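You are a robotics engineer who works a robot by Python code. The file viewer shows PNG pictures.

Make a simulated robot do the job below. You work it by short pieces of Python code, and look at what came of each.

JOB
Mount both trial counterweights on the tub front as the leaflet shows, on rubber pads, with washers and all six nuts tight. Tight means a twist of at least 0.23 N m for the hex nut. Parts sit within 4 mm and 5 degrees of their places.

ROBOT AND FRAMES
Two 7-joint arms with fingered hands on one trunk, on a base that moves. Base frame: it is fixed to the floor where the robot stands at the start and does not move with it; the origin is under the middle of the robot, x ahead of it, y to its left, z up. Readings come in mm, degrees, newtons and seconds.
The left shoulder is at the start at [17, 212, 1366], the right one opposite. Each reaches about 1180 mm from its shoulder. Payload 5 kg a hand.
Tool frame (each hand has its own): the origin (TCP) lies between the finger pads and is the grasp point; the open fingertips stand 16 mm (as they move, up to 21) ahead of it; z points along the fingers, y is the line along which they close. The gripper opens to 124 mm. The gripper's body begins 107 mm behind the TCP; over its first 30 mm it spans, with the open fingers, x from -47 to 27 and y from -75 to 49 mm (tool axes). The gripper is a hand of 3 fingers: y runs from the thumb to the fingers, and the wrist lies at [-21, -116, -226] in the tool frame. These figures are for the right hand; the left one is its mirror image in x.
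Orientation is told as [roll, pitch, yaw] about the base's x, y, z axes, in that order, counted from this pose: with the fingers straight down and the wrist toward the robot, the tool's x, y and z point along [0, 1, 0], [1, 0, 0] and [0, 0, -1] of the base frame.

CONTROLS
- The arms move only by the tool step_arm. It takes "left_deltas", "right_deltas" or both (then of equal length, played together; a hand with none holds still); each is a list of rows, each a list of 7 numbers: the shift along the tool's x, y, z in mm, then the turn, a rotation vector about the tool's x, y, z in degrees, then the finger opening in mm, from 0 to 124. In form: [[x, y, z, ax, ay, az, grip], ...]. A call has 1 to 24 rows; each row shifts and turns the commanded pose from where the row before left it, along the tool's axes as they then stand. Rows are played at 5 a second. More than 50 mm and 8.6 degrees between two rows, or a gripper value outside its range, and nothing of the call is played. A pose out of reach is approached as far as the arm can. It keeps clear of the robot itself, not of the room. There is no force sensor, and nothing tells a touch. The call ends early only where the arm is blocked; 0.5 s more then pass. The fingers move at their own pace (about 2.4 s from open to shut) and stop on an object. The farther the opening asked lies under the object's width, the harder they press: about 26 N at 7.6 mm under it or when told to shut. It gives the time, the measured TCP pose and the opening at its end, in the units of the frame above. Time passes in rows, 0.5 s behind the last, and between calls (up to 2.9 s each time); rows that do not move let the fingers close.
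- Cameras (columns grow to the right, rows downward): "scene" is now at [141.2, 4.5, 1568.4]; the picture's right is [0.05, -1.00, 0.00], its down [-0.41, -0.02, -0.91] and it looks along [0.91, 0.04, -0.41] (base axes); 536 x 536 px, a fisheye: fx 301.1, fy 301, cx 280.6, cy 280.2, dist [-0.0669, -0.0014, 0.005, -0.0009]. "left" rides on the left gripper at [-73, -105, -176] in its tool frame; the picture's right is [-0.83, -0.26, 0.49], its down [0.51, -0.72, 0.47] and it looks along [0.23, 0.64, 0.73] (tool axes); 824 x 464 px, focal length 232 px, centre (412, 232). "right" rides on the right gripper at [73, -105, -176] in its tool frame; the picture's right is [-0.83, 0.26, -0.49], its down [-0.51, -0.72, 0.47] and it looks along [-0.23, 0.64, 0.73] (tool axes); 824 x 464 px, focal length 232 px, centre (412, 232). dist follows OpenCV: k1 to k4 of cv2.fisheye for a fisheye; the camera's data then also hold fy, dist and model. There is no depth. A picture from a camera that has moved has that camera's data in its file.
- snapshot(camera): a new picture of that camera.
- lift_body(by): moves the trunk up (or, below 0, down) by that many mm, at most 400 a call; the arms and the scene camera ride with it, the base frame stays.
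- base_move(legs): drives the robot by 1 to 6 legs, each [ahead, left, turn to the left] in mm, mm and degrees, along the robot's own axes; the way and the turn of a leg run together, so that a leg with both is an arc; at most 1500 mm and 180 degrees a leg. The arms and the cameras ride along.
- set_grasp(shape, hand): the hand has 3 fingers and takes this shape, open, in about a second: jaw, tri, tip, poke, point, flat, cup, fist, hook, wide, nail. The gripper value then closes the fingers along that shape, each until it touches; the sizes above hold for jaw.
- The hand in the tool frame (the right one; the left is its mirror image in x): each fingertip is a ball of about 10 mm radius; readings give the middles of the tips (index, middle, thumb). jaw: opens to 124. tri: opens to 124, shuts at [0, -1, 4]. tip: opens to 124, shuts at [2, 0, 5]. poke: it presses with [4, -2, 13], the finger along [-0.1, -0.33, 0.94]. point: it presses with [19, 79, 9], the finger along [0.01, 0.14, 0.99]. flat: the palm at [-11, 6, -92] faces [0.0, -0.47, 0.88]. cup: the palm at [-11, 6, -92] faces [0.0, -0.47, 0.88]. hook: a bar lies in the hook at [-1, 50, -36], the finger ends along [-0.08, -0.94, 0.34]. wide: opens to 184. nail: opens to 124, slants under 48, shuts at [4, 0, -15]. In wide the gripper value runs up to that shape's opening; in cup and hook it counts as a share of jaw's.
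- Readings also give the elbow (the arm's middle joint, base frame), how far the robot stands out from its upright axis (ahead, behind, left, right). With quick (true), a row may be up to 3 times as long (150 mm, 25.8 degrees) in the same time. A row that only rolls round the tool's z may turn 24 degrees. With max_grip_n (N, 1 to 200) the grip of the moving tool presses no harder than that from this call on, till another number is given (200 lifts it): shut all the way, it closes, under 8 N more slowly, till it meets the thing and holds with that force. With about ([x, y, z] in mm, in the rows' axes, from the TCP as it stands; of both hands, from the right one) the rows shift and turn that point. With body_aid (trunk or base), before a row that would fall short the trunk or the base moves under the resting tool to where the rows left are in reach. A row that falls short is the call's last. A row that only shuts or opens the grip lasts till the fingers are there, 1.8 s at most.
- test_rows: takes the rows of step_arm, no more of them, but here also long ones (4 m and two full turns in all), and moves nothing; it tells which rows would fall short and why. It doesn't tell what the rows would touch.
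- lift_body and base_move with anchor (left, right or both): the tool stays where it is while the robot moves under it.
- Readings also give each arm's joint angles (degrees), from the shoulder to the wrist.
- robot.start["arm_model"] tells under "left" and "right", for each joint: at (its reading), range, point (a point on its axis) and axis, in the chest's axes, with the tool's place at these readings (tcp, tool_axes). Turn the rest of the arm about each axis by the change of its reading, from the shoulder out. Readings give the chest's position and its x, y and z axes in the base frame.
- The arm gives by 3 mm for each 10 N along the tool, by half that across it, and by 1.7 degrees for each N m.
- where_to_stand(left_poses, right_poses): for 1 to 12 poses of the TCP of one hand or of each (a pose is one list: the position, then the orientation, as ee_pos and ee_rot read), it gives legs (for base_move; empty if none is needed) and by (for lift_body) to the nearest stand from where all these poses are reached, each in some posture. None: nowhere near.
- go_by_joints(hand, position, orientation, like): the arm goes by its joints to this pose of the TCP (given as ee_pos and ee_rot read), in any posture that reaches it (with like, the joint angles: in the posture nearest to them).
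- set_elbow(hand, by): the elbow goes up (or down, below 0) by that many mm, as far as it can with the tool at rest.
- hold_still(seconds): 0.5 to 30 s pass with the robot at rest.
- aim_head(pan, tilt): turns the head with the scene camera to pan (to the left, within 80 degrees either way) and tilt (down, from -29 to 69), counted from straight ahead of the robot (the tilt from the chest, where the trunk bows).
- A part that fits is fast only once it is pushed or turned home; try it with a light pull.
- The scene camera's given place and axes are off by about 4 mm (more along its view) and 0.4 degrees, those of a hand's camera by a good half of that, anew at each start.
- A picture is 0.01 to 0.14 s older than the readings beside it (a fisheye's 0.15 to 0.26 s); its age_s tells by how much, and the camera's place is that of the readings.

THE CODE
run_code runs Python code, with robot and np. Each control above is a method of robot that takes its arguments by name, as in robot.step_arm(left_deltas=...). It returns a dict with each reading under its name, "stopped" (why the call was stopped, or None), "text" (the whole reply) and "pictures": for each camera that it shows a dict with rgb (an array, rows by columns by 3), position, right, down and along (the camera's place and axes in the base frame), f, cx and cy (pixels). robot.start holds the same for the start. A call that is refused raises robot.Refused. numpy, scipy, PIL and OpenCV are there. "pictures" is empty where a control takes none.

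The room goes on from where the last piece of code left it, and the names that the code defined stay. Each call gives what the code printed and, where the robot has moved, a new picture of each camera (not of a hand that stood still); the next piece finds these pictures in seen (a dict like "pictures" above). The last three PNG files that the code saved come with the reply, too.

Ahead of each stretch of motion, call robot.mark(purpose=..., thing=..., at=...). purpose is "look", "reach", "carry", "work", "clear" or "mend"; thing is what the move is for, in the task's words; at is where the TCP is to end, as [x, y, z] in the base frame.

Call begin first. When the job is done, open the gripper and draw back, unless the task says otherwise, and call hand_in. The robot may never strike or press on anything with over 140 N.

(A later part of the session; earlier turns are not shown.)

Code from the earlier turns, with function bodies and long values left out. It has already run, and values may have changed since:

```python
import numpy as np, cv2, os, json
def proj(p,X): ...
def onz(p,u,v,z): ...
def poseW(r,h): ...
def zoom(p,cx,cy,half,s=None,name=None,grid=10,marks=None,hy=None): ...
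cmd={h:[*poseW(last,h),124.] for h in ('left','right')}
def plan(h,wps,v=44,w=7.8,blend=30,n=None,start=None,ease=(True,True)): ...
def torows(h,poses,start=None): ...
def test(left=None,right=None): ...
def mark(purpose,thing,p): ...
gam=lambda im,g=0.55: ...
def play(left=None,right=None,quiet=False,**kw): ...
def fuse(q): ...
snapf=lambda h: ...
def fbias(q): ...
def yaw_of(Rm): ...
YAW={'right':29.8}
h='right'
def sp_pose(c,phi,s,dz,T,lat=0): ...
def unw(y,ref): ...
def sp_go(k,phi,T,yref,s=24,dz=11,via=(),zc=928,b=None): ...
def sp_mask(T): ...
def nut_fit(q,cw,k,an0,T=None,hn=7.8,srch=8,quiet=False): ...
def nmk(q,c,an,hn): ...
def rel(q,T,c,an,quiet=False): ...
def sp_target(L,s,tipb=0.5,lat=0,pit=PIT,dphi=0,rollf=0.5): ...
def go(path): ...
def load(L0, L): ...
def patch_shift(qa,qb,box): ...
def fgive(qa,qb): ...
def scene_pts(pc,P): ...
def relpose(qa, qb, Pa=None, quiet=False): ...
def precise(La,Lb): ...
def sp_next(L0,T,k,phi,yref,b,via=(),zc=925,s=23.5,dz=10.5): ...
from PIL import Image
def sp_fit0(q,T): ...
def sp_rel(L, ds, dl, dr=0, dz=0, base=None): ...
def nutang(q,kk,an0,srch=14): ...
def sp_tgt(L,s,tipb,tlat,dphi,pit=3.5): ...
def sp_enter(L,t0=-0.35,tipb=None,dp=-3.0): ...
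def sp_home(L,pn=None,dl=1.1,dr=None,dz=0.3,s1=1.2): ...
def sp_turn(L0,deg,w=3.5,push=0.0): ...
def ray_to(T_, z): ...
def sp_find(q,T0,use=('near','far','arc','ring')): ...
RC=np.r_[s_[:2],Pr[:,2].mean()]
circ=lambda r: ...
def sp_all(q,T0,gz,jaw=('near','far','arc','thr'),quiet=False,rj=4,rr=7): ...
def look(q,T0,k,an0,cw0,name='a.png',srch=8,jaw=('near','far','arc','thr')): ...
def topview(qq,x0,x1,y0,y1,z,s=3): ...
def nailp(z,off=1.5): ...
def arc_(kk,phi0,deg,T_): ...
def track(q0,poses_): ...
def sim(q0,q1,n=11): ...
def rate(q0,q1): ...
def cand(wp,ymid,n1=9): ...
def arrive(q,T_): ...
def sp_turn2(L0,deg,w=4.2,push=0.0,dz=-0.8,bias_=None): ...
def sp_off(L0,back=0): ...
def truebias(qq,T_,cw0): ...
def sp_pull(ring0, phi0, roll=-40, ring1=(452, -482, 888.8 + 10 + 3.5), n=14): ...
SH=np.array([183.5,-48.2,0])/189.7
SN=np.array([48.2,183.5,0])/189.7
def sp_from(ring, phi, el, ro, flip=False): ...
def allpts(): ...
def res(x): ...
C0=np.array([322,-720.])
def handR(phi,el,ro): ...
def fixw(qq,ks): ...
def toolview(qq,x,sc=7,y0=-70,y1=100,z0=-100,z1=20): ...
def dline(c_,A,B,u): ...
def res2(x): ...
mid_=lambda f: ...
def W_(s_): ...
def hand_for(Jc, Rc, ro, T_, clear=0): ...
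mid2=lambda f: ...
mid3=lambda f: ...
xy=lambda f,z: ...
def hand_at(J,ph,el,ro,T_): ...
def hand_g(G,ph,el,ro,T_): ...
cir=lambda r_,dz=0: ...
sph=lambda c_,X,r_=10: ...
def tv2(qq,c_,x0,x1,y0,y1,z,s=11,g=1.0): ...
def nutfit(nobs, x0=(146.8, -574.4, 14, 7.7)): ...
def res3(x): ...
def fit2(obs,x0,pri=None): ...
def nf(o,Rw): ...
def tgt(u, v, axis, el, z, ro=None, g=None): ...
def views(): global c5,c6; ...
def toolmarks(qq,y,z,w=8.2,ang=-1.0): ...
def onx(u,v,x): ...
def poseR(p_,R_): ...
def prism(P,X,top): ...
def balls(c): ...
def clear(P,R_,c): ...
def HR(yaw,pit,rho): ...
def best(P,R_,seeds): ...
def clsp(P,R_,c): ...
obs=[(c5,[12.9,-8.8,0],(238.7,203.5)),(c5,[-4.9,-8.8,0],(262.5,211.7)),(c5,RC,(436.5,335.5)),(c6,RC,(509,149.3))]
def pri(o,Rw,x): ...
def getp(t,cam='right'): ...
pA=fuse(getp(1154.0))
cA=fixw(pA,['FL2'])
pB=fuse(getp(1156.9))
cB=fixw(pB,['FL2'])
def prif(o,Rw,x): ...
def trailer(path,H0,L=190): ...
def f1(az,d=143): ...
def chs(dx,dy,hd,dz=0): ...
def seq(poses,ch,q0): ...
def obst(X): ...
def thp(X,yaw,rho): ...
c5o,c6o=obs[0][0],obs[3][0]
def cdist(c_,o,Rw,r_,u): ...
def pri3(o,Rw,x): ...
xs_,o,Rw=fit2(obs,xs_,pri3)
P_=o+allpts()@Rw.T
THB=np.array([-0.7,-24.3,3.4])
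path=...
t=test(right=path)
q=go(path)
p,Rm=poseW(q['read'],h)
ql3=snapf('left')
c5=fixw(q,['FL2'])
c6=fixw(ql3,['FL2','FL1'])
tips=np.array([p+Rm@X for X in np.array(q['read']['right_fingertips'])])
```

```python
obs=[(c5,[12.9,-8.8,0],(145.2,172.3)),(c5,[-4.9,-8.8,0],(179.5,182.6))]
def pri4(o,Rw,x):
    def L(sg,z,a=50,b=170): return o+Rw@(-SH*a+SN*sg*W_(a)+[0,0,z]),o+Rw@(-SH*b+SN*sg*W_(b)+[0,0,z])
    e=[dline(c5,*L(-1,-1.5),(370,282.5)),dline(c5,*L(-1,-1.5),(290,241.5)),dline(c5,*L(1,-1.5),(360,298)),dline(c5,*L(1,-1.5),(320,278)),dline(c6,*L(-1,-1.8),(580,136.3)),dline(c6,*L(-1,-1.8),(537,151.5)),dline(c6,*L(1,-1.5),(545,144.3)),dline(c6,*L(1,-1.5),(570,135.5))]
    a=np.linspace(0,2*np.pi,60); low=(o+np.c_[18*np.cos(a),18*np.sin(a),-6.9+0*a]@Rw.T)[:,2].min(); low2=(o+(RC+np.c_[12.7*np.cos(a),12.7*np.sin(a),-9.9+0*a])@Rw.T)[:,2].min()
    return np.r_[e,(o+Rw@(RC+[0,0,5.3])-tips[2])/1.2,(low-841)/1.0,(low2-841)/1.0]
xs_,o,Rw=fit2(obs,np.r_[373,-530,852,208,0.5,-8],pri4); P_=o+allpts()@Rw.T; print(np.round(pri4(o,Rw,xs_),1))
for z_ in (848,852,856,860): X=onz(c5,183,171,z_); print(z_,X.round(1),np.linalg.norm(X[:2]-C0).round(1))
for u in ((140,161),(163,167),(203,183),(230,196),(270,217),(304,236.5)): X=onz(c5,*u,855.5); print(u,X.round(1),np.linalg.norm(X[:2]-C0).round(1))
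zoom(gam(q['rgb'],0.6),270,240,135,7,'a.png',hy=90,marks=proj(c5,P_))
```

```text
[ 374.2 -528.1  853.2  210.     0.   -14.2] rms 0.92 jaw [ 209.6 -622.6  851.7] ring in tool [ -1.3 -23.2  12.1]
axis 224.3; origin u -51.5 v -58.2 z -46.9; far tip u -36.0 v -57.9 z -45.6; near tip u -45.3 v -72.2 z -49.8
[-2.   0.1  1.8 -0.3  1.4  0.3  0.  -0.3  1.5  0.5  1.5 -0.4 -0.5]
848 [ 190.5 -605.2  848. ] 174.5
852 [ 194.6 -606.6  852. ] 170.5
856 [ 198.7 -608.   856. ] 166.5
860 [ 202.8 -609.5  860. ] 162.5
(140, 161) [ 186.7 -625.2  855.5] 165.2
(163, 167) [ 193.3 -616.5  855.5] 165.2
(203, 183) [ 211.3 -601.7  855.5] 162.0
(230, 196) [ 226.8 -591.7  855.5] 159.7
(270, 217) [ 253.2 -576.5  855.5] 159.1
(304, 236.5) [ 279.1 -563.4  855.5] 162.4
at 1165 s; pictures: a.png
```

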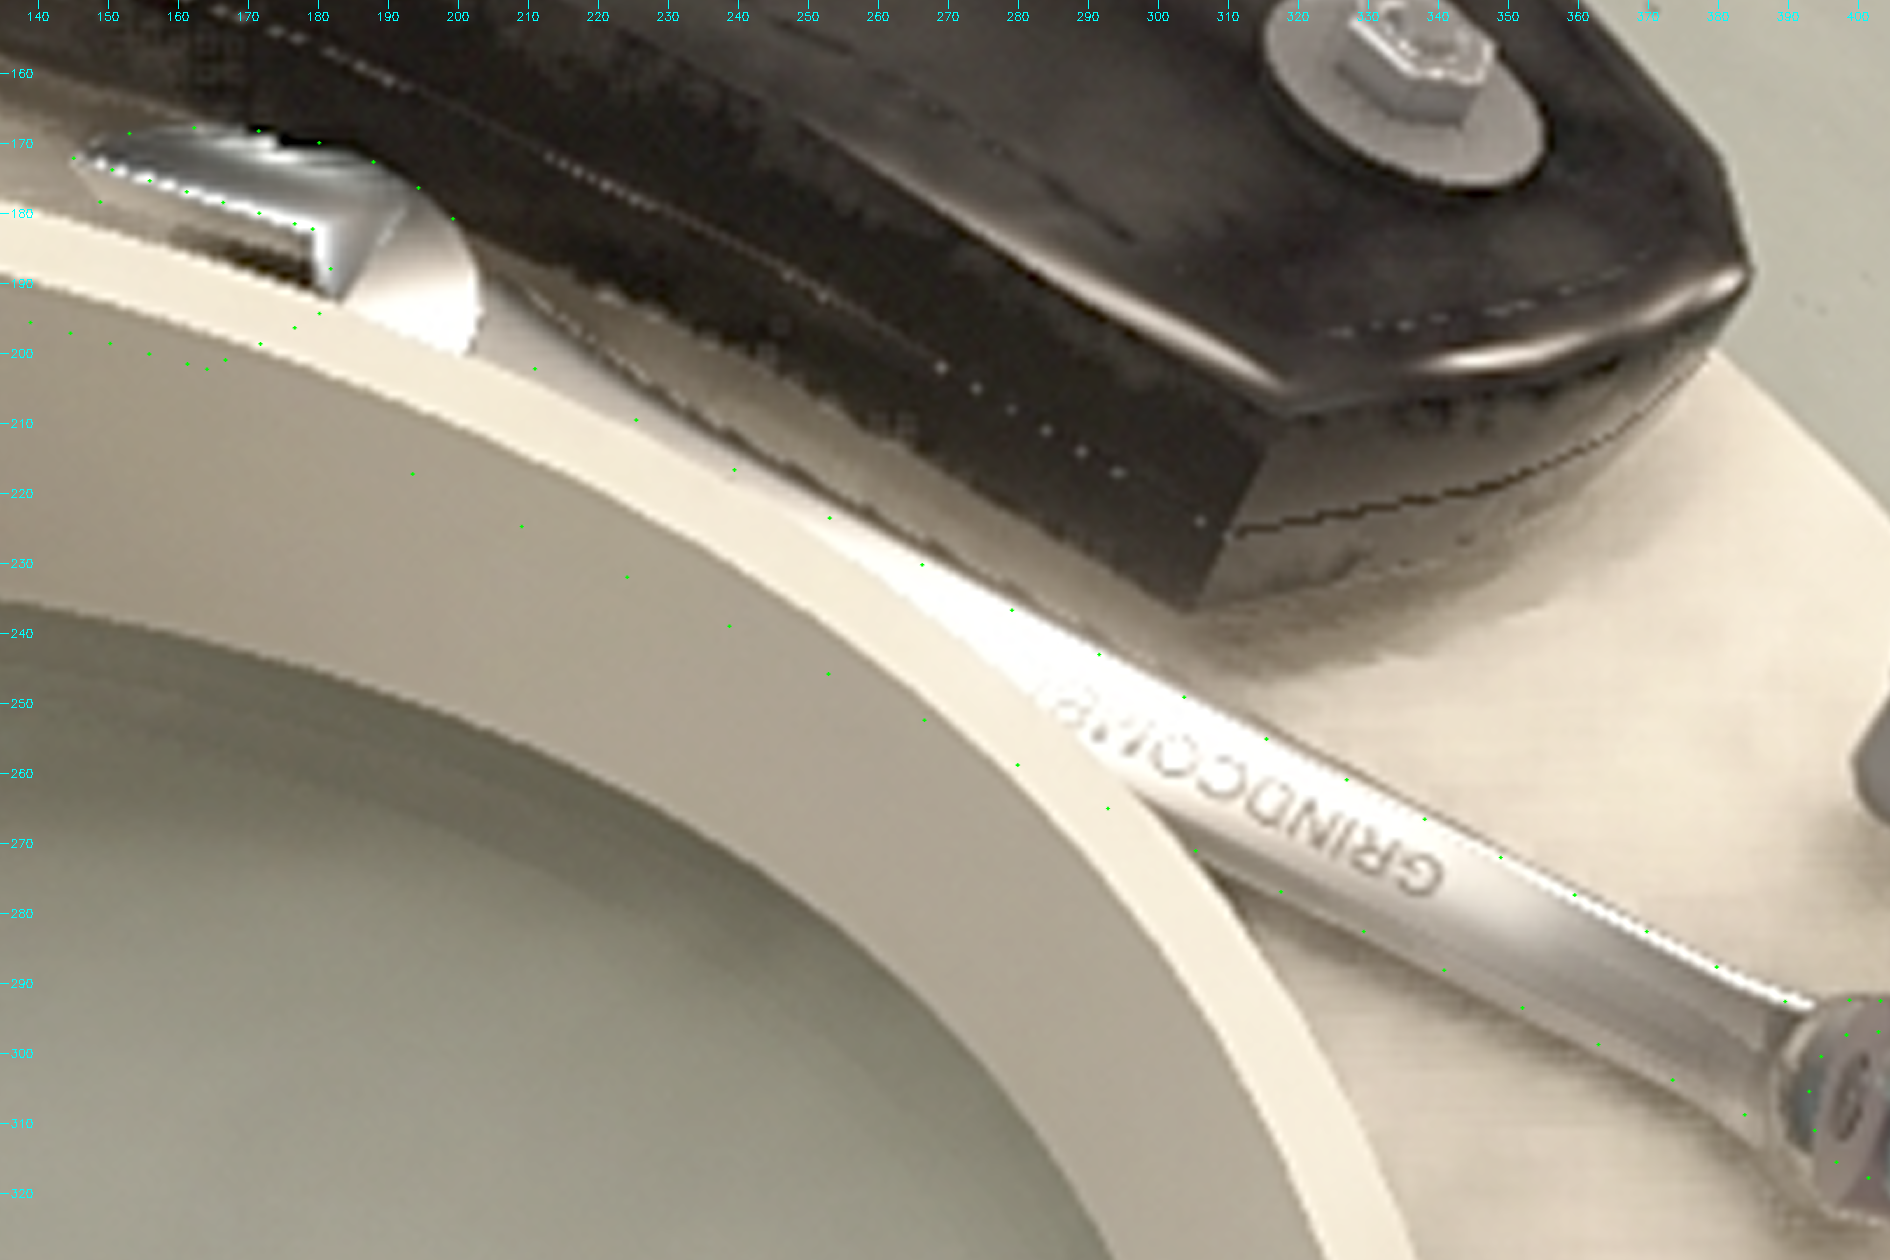

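```python
def polar(qq,c_,z,a0=95,a1=200,r0=120,r1=185,s=6,g=0.5):
    A=np.arange(a0,a1,1/17.); Rr=np.arange(r1,r0,-1/s); AA,RR2=np.meshgrid(np.radians(A),Rr)
    U=proj(c_,np.stack([C0[0]+RR2*np.cos(AA),C0[1]+RR2*np.sin(AA),np.full_like(AA,z)],-1)).astype(np.float32); im=np.ascontiguousarray(gam(cv2.remap(qq['rgb'],U[...,0],U[...,1],cv2.INTER_CUBIC),g))
    for a in range(100,a1,10): cv2.putText(im,str(a),(int((a-a0)*17)-10,12),0,0.45,(0,255,255)); cv2.line(im,(int((a-a0)*17),14),(int((a-a0)*17),24),(0,255,255))
    for r_ in range(r0+5,r1,5):
        cv2.putText(im,str(r_),(2,int((r1-r_)*s)+4),0,0.4,(0,255,255))
        if r_ in (130,160,165,170): im[int((r1-r_)*s),::12]=(0,255,0)
    return im
pC=fuse(getp(1161.1)); cC=c5o
Image.fromarray(np.vstack([polar(pB,cB,855.5),polar(pC,cC,855.5),polar(pC,cC,877,r0=115,r1=145,g=1.2),polar(pA,cA,841,r0=115,r1=145,g=1.0)])).save('a.png')
```

```text
at 1165 s; pictures: a.png
```

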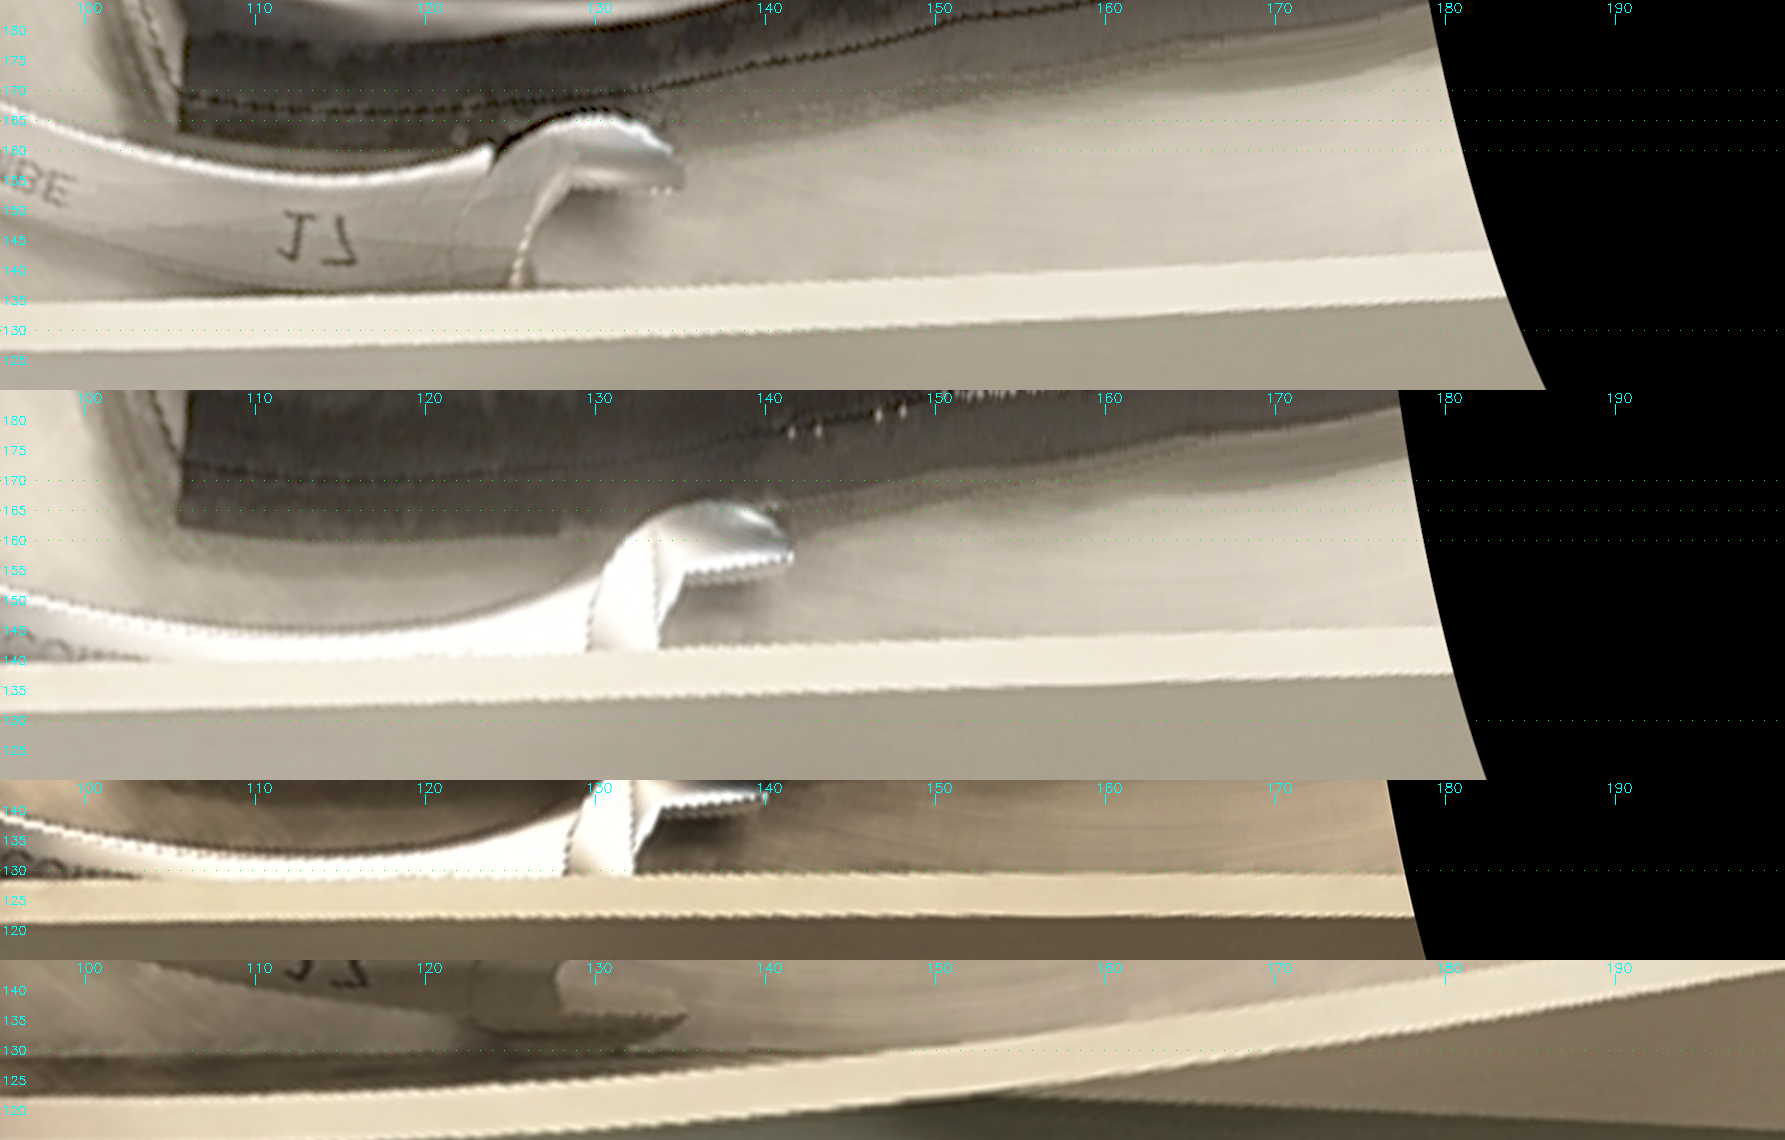

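```python
b=np.array([1.3,-0.8,0.8])
path=[thp([372,-527,853.5],119,-11),thp([366,-524.5,853],119,-9),thp([359,-523.5,852.8],119,-7),thp([353,-523.5,852.8],119,-5),thp([350,-523.5,852.8],119,-4)]
for x in path: print(np.round(clear(x[0]+b+[0,0,3],x[1],25),1))
mark('mend','spanner',path[-1][0])
q=go(path); p,Rm=poseW(q['read'],h); ql3=snapf('left'); c5=fixw(q,['FL2']); c6=fixw(ql3,['FL2','FL1'])
tips=np.array([p+Rm@X for X in np.array(q['read']['right_fingertips'])]); print(tips.round(1))
zoom(gam(q['rgb'],0.6),280,235,135,7,'a.png',hy=95,marks=np.r_[proj(c5,tips)])
Image.fromarray(np.vstack([polar(q,c5,855.5),polar(q,c5,848)])).save('b.png')
```

```text
[ 6.1 14. ]
[ 5.6 14. ]
[ 5.4 14. ]
[ 5.3 14. ]
[ 5.3 14. ]
t 1166.4 yaw 119.0 g 27.7 [[7.7, 21.2, 4.9], [-14.6, 22.0, 4.9], [-0.3, -22.8, 2.7]] bias [ 2.2 -2.2  1.1] dyaw -0.27
right FL2 [-0.1 -0.2  0. ]
[ 0.1  0.1  0.   0.  -0.  -0. ]
left FL2 [ 2.3  2.8 -0. ]
left FL1 [ 3.3  3.4 -0. ]
[-1.1 -0.2  1.2 -0.2  0.1 -0.2]
[[ 321.7 -489.1  854.7]
 [ 340.8 -477.7  854.9]
 [ 349.8 -523.9  853.9]]
at 1167 s; pictures: scene, right, a.png, b.png
```

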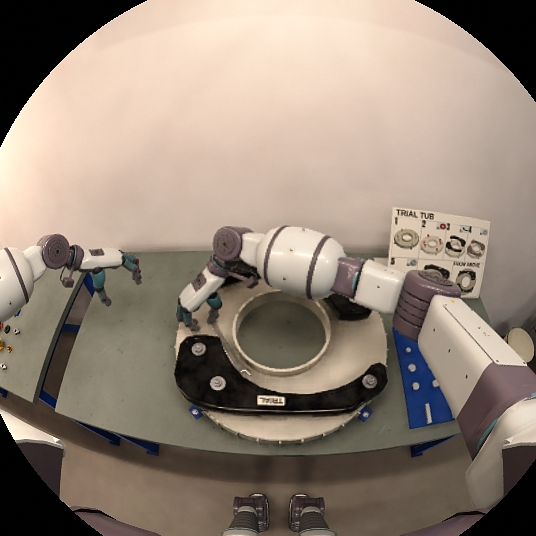

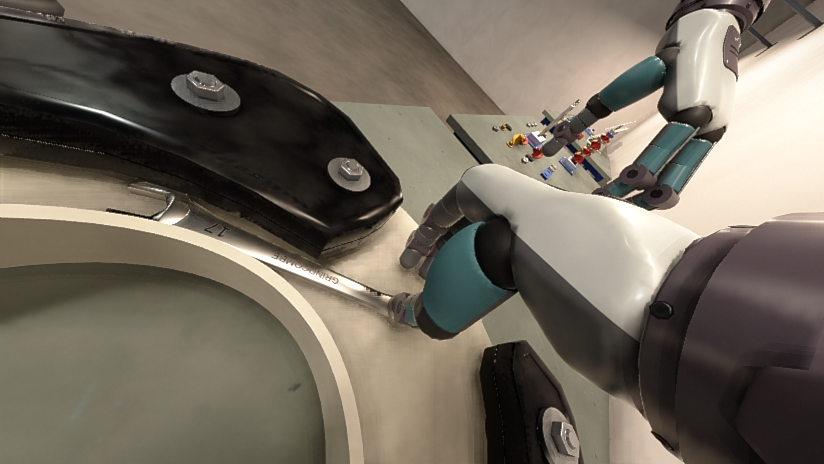

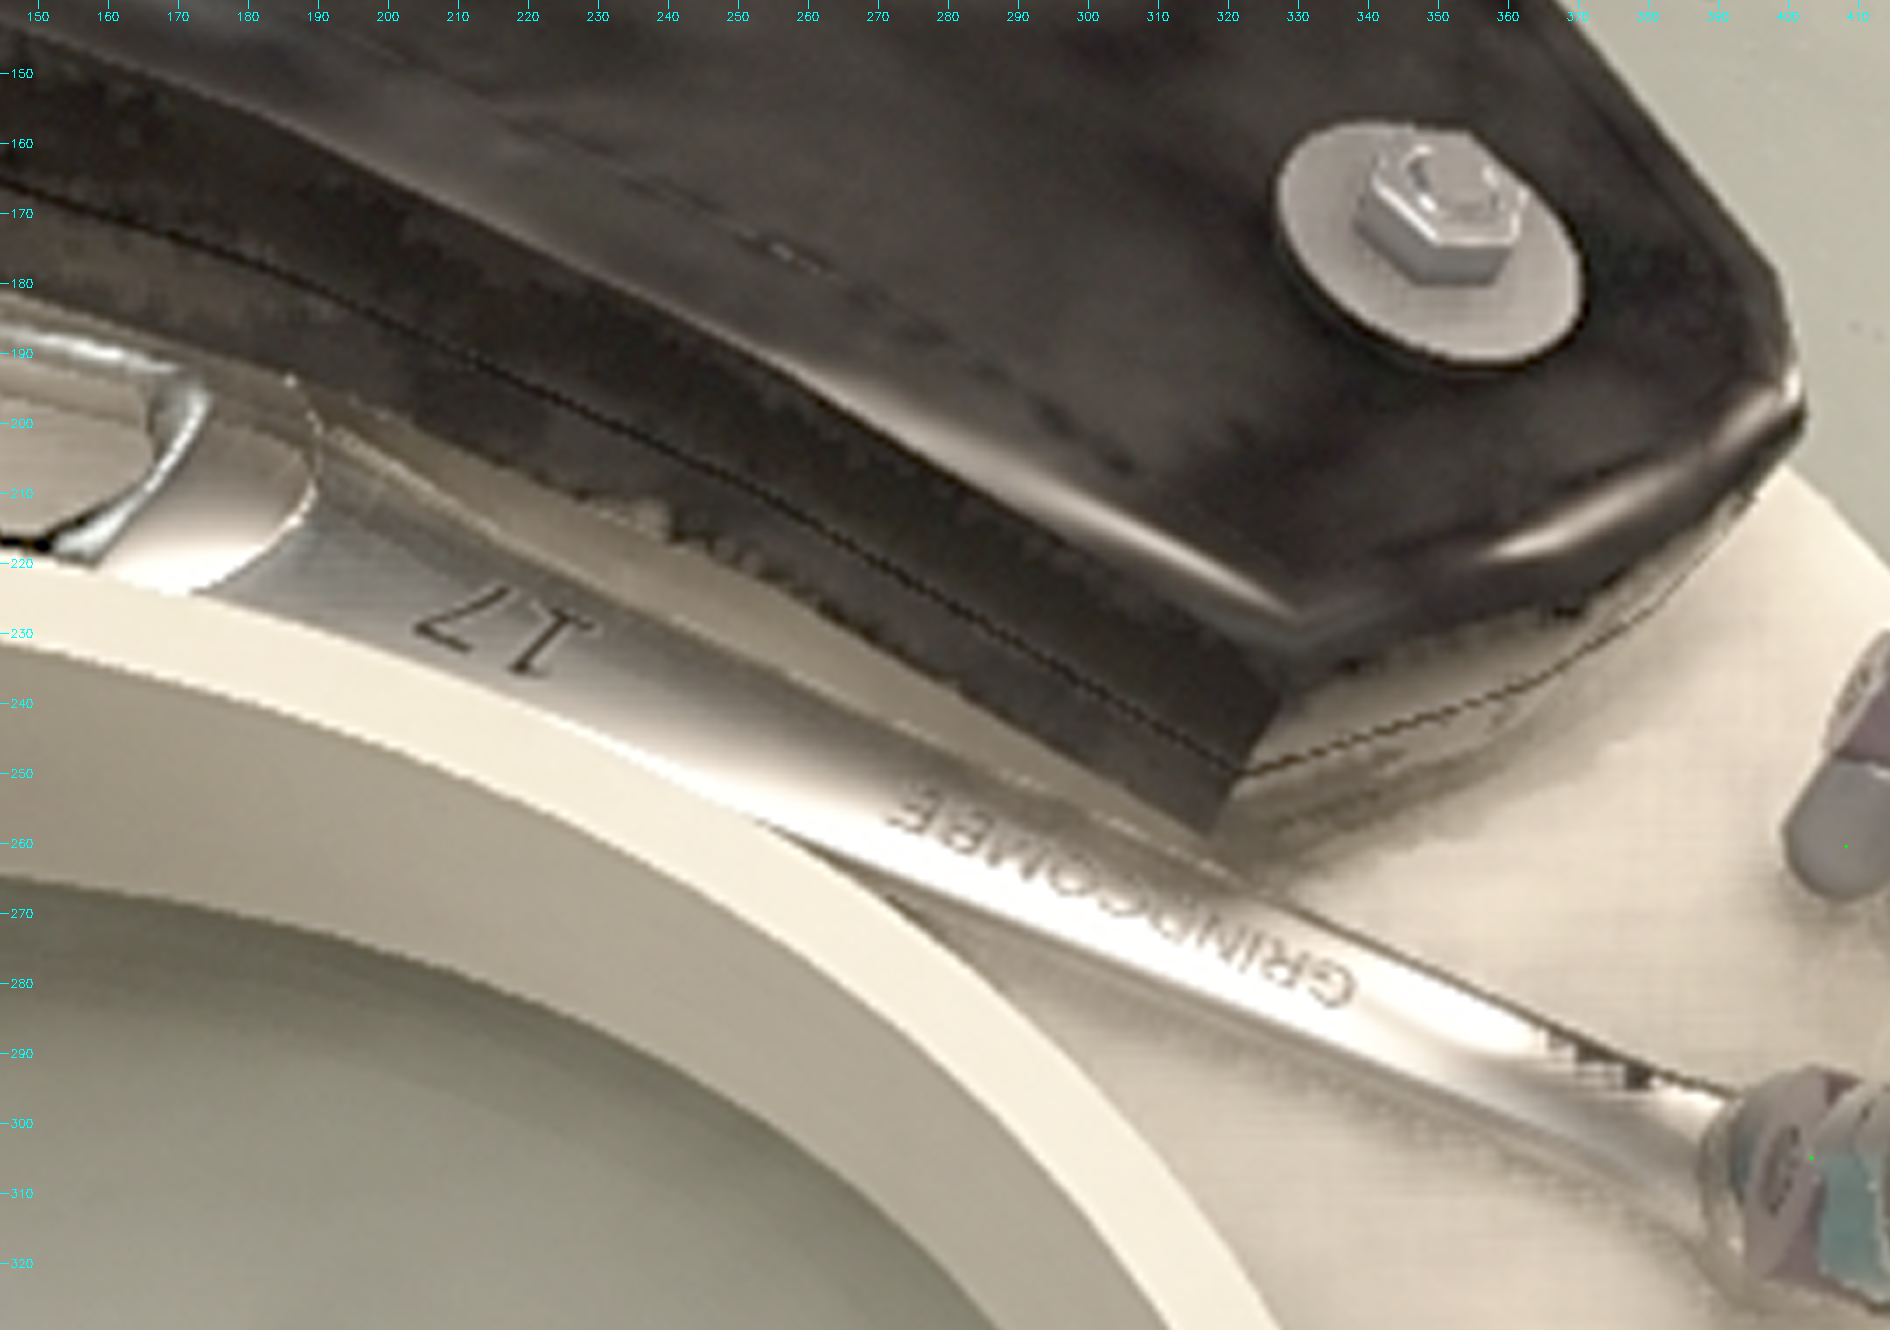

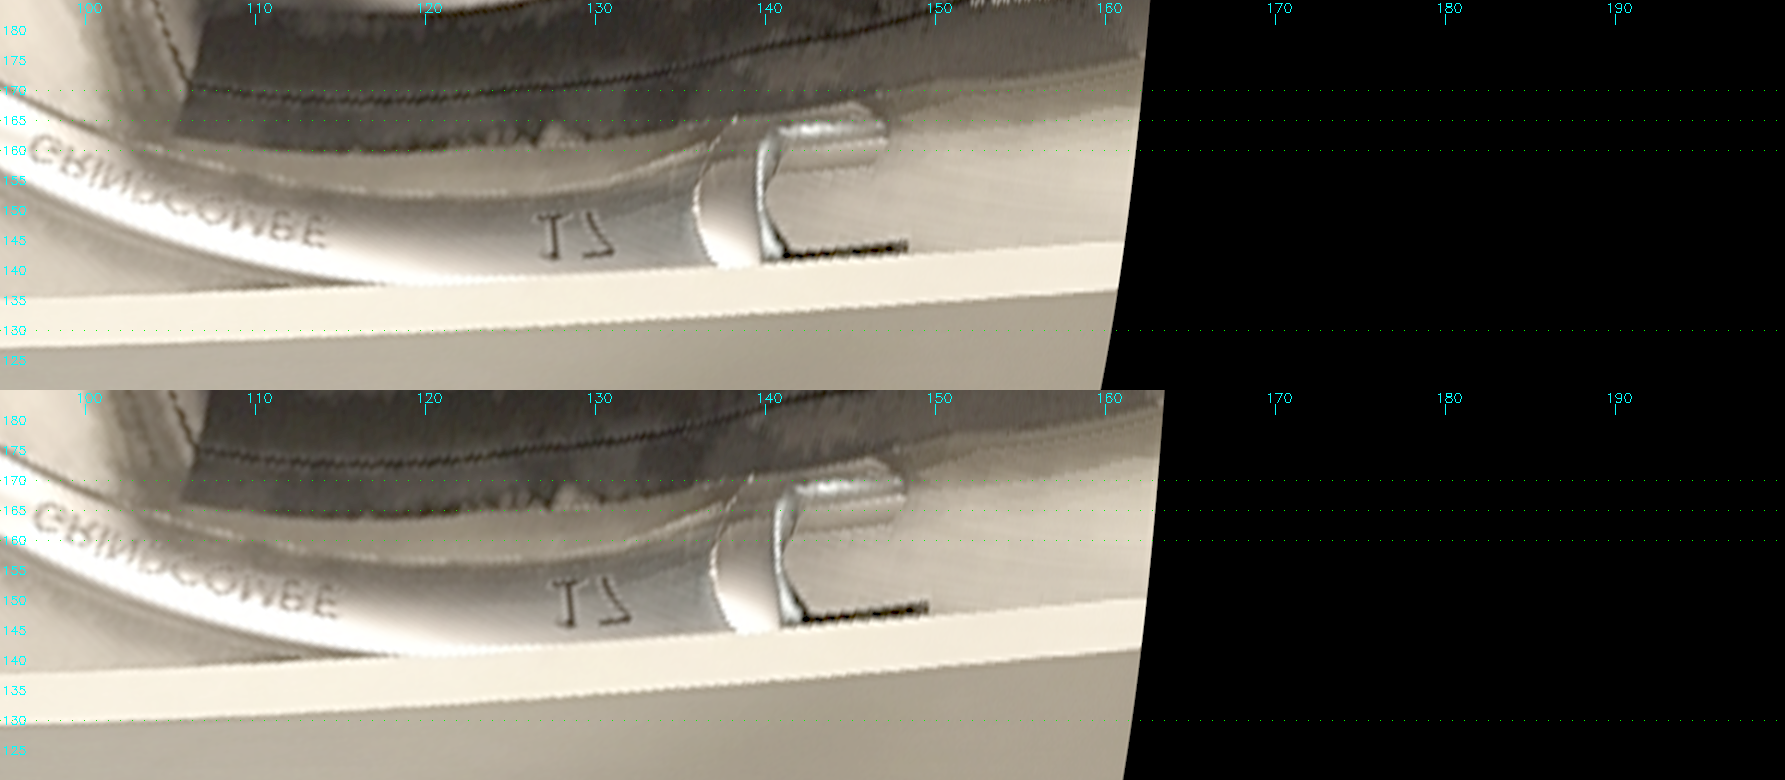

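```python
H0=np.array([350,-524])-190*np.array([np.cos(np.radians(34.5)),np.sin(np.radians(34.5))]); print(H0)
pth=[(350,-524),(385,-505),(400,-478),(404,-445),(402,-410),(396,-378),(389,-351)]
trailer(pth,H0)
b=np.array([1.8,-1.6,0.8])
path=plan(h,[thp([385,-505,852.7],112,-8),thp([400,-478,852.7],106,-10),thp([404,-447,852.7],110,-10)],v=14,w=5,blend=14)
for x in path: print((x[0]+b+x[1]@THB).round(1),np.round(clear(x[0]+b+[0,0,1],x[1],25),1))
L0=[np.array(x).copy() for x in cmd['left']]; print(L0[0],L0[2])
pl=plan('left',[(L0[0]+[-15,135,15],L0[1],L0[2])],n=len(path))
t=test(right=path,left=pl); assert 'every row' in t['text']
assert min(clear(x[0]+b+[0,0,1],x[1],25)[0] for x in path)>1
mark('mend','spanner',path[-1][0])
r=play(left=pl,right=path,quiet=True); YAW[h]=unw(yaw_of(cmd[h][1]),YAW[h]); q=snapf(h); ql3=snapf('left'); p,Rm=poseW(q['read'],h); print(r['t'],fbias(q))
tips=np.array([p+Rm@X for X in np.array(q['read']['right_fingertips'])]); print(tips.round(1))
Image.fromarray(np.hstack([topview(q,200,460,-640,-380,848,3),topview(ql3,200,460,-640,-380,848,3)])).save('a.png')
```

```text
[ 193.4 -631.6]
ring [ 385. -505.] head [ 225. -608.] az 32.8 edge at 199.0 angle to radial 39.4
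ring [ 400. -478.] head [ 247. -591.] az 36.6 edge at 199.0 angle to radial 34.4
ring [ 404. -445.] head [ 266. -576.] az 43.4 edge at 198.0 angle to radial 29.2
ring [ 402. -410.] head [ 282. -558.] az 51.0 edge at 160.0 angle to radial 26.9
ring [ 396. -378.] head [ 296. -539.] az 58.1 edge at 129.0 angle to radial 23.7
ring [ 389. -351.] head [ 305. -522.] az 63.9 edge at 104.0 angle to radial 20.5
[ 355.1 -521.8  852.8] [ 3.3 14. ]
[ 363.7 -517.   852.8] [ 3.3 14. ]
[ 373.8 -511.3  852.7] [ 3.3 14. ]
[ 383.1 -504.4  852.7] [ 3.3 14. ]
[ 390.3 -495.4  852.7] [ 3.3 14. ]
[ 395.9 -485.   852.7] [ 3.3 14. ]
[ 400.  -473.4  852.7] [ 3.3 14. ]
[ 402.2 -460.9  852.7] [ 3.3 14. ]
[ 403.4 -451.4  852.7] [ 2.6 16. ]
[ 404.  -447.   852.7] [ 1.9 16. ]
[ 363.  -275.   965.4] 88.0
10 rows: every row is in reach
left fingertips at the last pose, as now bent (base frame): [[955.0, 7.0, 977.0], [955.0, 30.0, 977.0], [847.0, 12.0, 977.0]]
right fingertips at the last pose, as now bent (base frame): [[1103.0, -162.0, 860.0], [1115.0, -142.0, 860.0], [1145.0, -177.0, 854.0]]
1169.2 [ 2.3 -1.7  1.7]
[[ 381.4 -407.5  860. ]
 [ 402.1 -399.3  860.5]
 [ 403.7 -446.   854.5]]
at 1169 s; pictures: scene, right, left, a.png
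```

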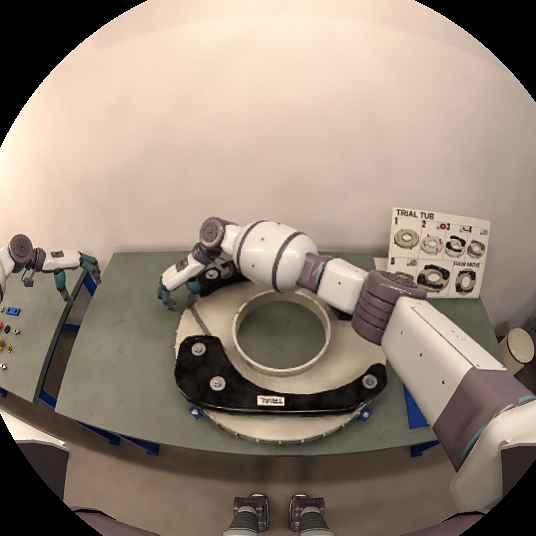

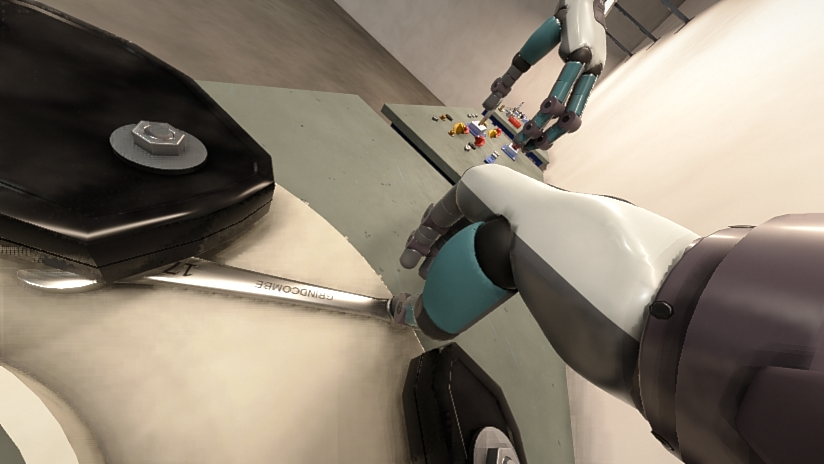

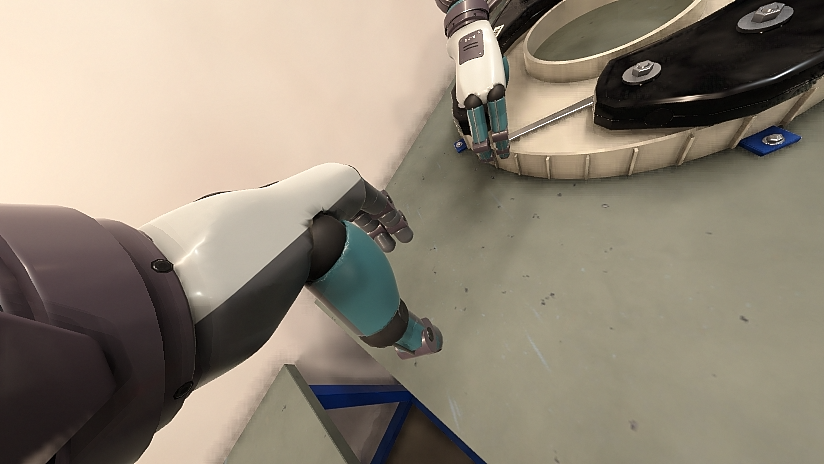

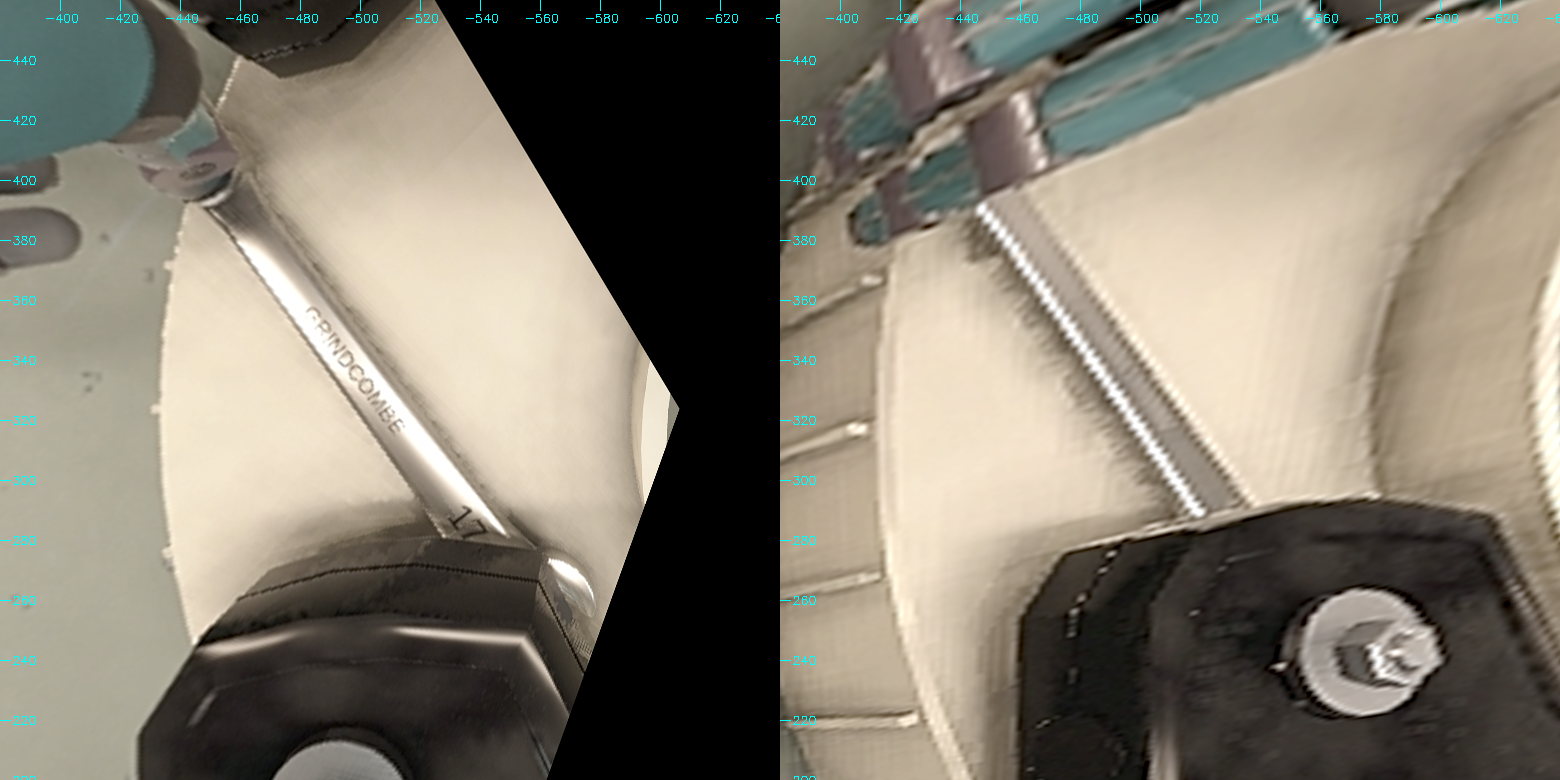

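```python
trailer([(404,-446),(405,-430),(404,-400),(399,-368),(395,-354)],(266,-577))
b=np.array([2.0,-1.4,0.8])
path=plan(h,[thp([405,-432,852.6],120,-10),thp([404,-402,851.8],128,-10),thp([399,-368,851.5],136,-10)],v=12,w=4,blend=8)
for x in path: print((x[0]+b+x[1]@THB).round(1),np.round(clear(x[0]+b+[0,0,1],x[1],25),1))
t=test(right=path); assert 'every row' in t['text']
mark('mend','spanner',path[-1][0])
q=go(path); ql3=snapf('left'); p,Rm=poseW(q['read'],h)
tips=np.array([p+Rm@X for X in np.array(q['read']['right_fingertips'])]); print(tips.round(1))
Image.fromarray(np.hstack([topview(q,230,450,-600,-330,848,3),topview(ql3,230,450,-600,-330,848,3)])).save('a.png')
```

```text
ring [ 405. -430.] head [ 275. -568.] az 46.7 edge at 181.0 angle to radial 28.1
ring [ 404. -400.] head [ 289. -551.] az 52.8 edge at 150.0 angle to radial 25.9
ring [ 399. -368.] head [ 302. -532.] az 59.4 edge at 119.0 angle to radial 22.6
ring [ 395. -354.] head [ 307. -523.] az 62.5 edge at 106.0 angle to radial 20.8
[ 404.3 -444.5  852.7] [ 0.9 16. ]
[ 404.6 -440.   852.7] [ 0.6 16. ]
[ 404.8 -434.1  852.6] [ 2.8 16. ]
[ 404.8 -425.3  852.4] [ 4.1 14. ]
[ 404.4 -414.   852.1] [10.6 14. ]
[ 403.8 -402.7  851.8] [19.7 14. ]
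[ 402.5 -391.5  851.7] [27.7 15. ]
[ 400.8 -380.3  851.6] [36.4 15. ]
[ 399.6 -371.9  851.5] [43.5 15. ]
[ 399.  -368.   851.5] [46.9 15. ]
10 rows: every row is in reach
right fingertips at the last pose, as now bent (base frame): [[1046.0, -127.0, 858.0], [1048.0, -104.0, 859.0], [1091.0, -121.0, 853.0]]
t 1171.8 yaw 136.0 g 27.4 [[7.7, 21.2, 4.9], [-14.6, 22.0, 4.9], [-0.8, -23.3, 2.7]] bias [ 0.9 -2.9  1.8] dyaw -0.42
[[ 359.8 -344.   858.6]
 [ 374.9 -327.6  859.1]
 [ 397.3 -369.   853.5]]
at 1172 s; pictures: scene, right, a.png
```

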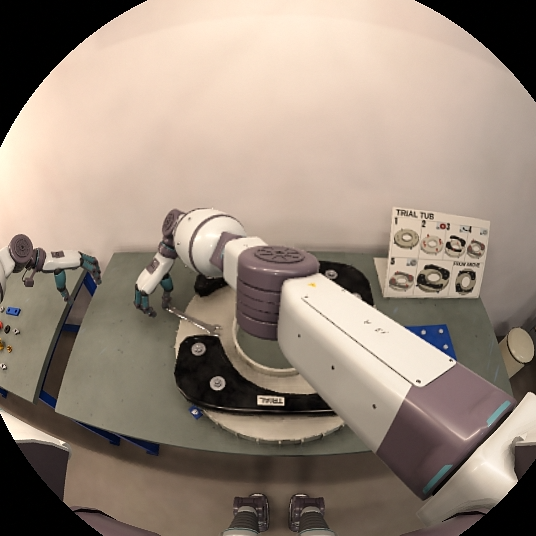

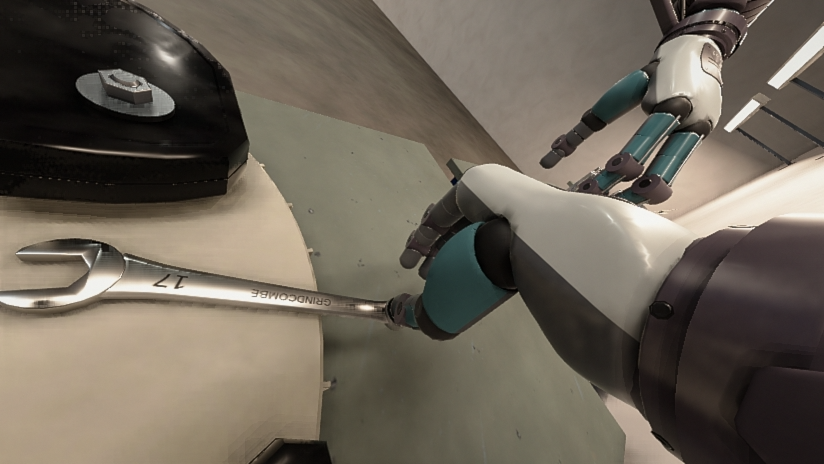

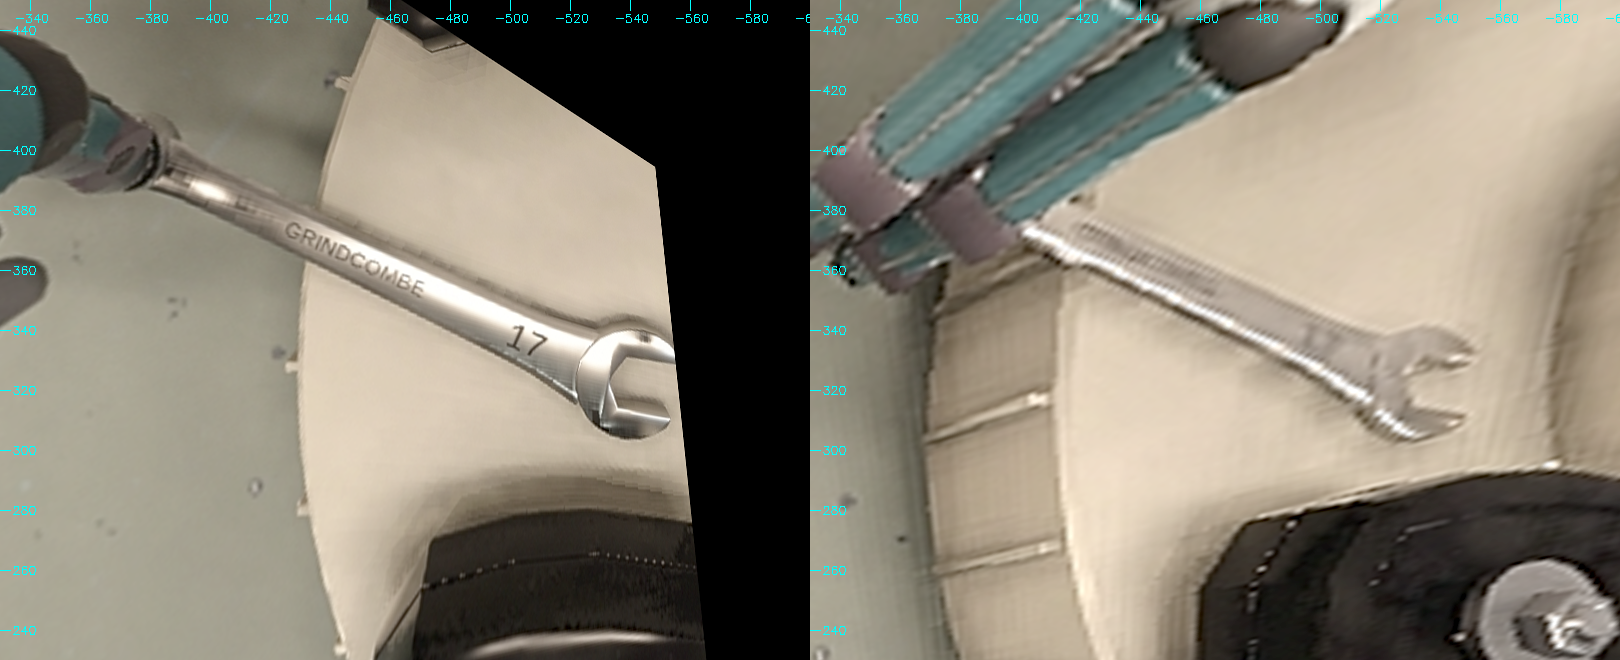

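```python
path=[thp([400.3,-365,851.5],136,-10),thp([401.8,-361.5,851.5],136,-10),thp([401.8,-361.5,853],136,-10),thp([401.8,-361.5,860],136,-10),thp([400,-360,874],136,-8),thp([392,-357,886],137,-3)]
t=test(right=path); assert 'every row' in t['text']
mark('mend','spanner',path[-1][0])
q=go(path); ql3=snapf('left'); p,Rm=poseW(q['read'],h); c5=fixw(q,['FL2']); c6=fixw(ql3,['FL2','FL1'])
zoom(gam(q['rgb'],0.9),115,285,75,12,'a.png',hy=45)
zoom(gam(q['rgb'],0.9),350,315,75,12,'b.png',hy=45)
zoom(gam(ql3['rgb'],0.9),545,130,75,12,'c.png',hy=55)
```

```text
6 rows: right hand would fall short: row 1 (row 1: joint 2 at its end (1 is at the shoulder); short by 5.0 mm and 0.0 degrees; another posture of the arm reaches the last pose; with body_aid the robot looks for a place from which the rows are in reach)
right fingertips at the last pose, as now bent (base frame): [[1033.0, -124.0, 887.0], [1034.0, -101.0, 888.0], [1079.0, -117.0, 887.0]]
Traceback (most recent call last):
  File "code495", line 2, in <module>
    t=test(right=path); assert 'every row' in t['text']
                               ^^^^^^^^^^^^^^^^^^^^^^^^
AssertionError
at 1172 s; pictures: scene
```

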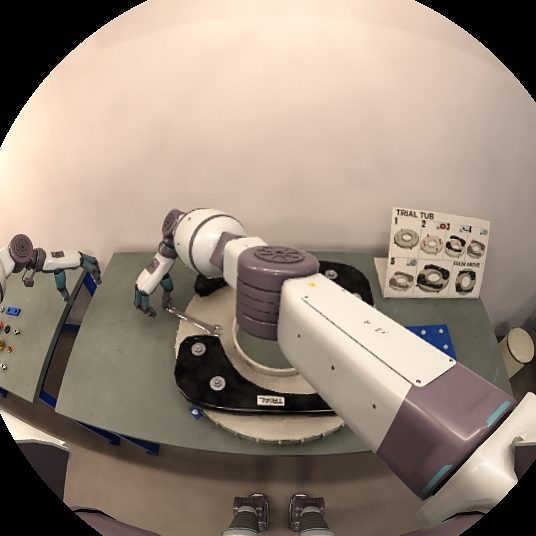

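```python
print(q['read']['right_joint angles'])
path=[thp([400.3,-365,851.7],136,-13),thp([401.8,-361.5,851.7],136,-16),thp([401.8,-361.5,853],136,-16),thp([401.8,-361.5,860],136,-16),thp([400,-361,874],136,-16),thp([394,-360,888],136,-15)]
t=test(right=path); assert 'every row' in t['text']
mark('mend','spanner',path[-1][0])
q=go(path); ql3=snapf('left'); p,Rm=poseW(q['read'],h); c5=fixw(q,['FL2']); c6=fixw(ql3,['FL2','FL1'])
zoom(gam(q['rgb'],0.9),115,300,75,12,'a.png',hy=45)
zoom(gam(q['rgb'],0.9),350,325,75,12,'b.png',hy=45)
zoom(gam(ql3['rgb'],0.9),545,130,75,12,'c.png',hy=55)
```

```text
[75.2, -22.6, -84.7, 18.1, 116.6, -79.8, -104.1]
6 rows: right hand would fall short: row 1, 2 (row 1: joint 2 at its end (1 is at the shoulder); short by 5.0 mm and 3.0 degrees; another posture of the arm reaches the last pose; with body_aid the robot looks for a place from which the rows are in reach)
right fingertips at the last pose, as now bent (base frame): [[1038.0, -124.0, 899.0], [1039.0, -101.0, 899.0], [1082.0, -118.0, 889.0]]
Traceback (most recent call last):
  File "code496", line 3, in <module>
    t=test(right=path); assert 'every row' in t['text']
                               ^^^^^^^^^^^^^^^^^^^^^^^^
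AssertionError
at 1172 s; pictures: scene
```

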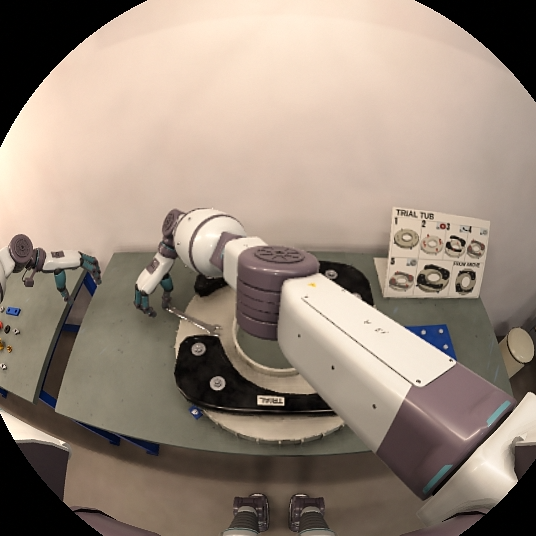

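```python
for nm,pp in [('lean first',[thp([399,-368,851.7],136,-14),thp([400.3,-365,851.7],136,-17),thp([401.8,-361.5,851.7],136,-19)]),
  ('lean 6',[thp([400,-366,851.7],136,-16),thp([401.8,-361.5,851.7],136,-19)]),
  ('yaw',[thp([400,-366,851.7],133,-14),thp([401.8,-361.5,851.7],131,-17)]),
  ('up',[thp([399,-368,858],136,-10),thp([399,-368,872],136,-10)])]:
    print(nm); t=robot.test_rows(right_deltas=torows(h,pp)); print(t['text'][:230])
```

```text
lean first
right hand would fall short: row 1, 2, 3 (row 1: joint 2 at its end (1 is at the shoulder); short by 3.0 mm and 4.0 degrees; the last pose is in reach with the trunk moved by -150.0 mm; with body_aid the robot looks for a place fr
lean 6
right hand would fall short: row 1, 2 (row 1: joint 2 at its end (1 is at the shoulder); short by 5.0 mm and 6.0 degrees; the last pose is in reach with the trunk moved by -150.0 mm; with body_aid the robot looks for a place from 
yaw
right hand would fall short: row 2 (row 2: joint 2 at its end (1 is at the shoulder); short by 7.0 mm and 4.0 degrees; the last pose is in reach with the trunk moved by -100.0 mm; with body_aid the robot looks for a place from whi
up
every row is in reach
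right fingertips at the last pose, as now bent (base frame): [[1046.0, -127.0, 879.0], [1048.0, -104.0, 879.0], [1091.0, -121.0, 873.0]]
at 1172 s; pictures: scene
```

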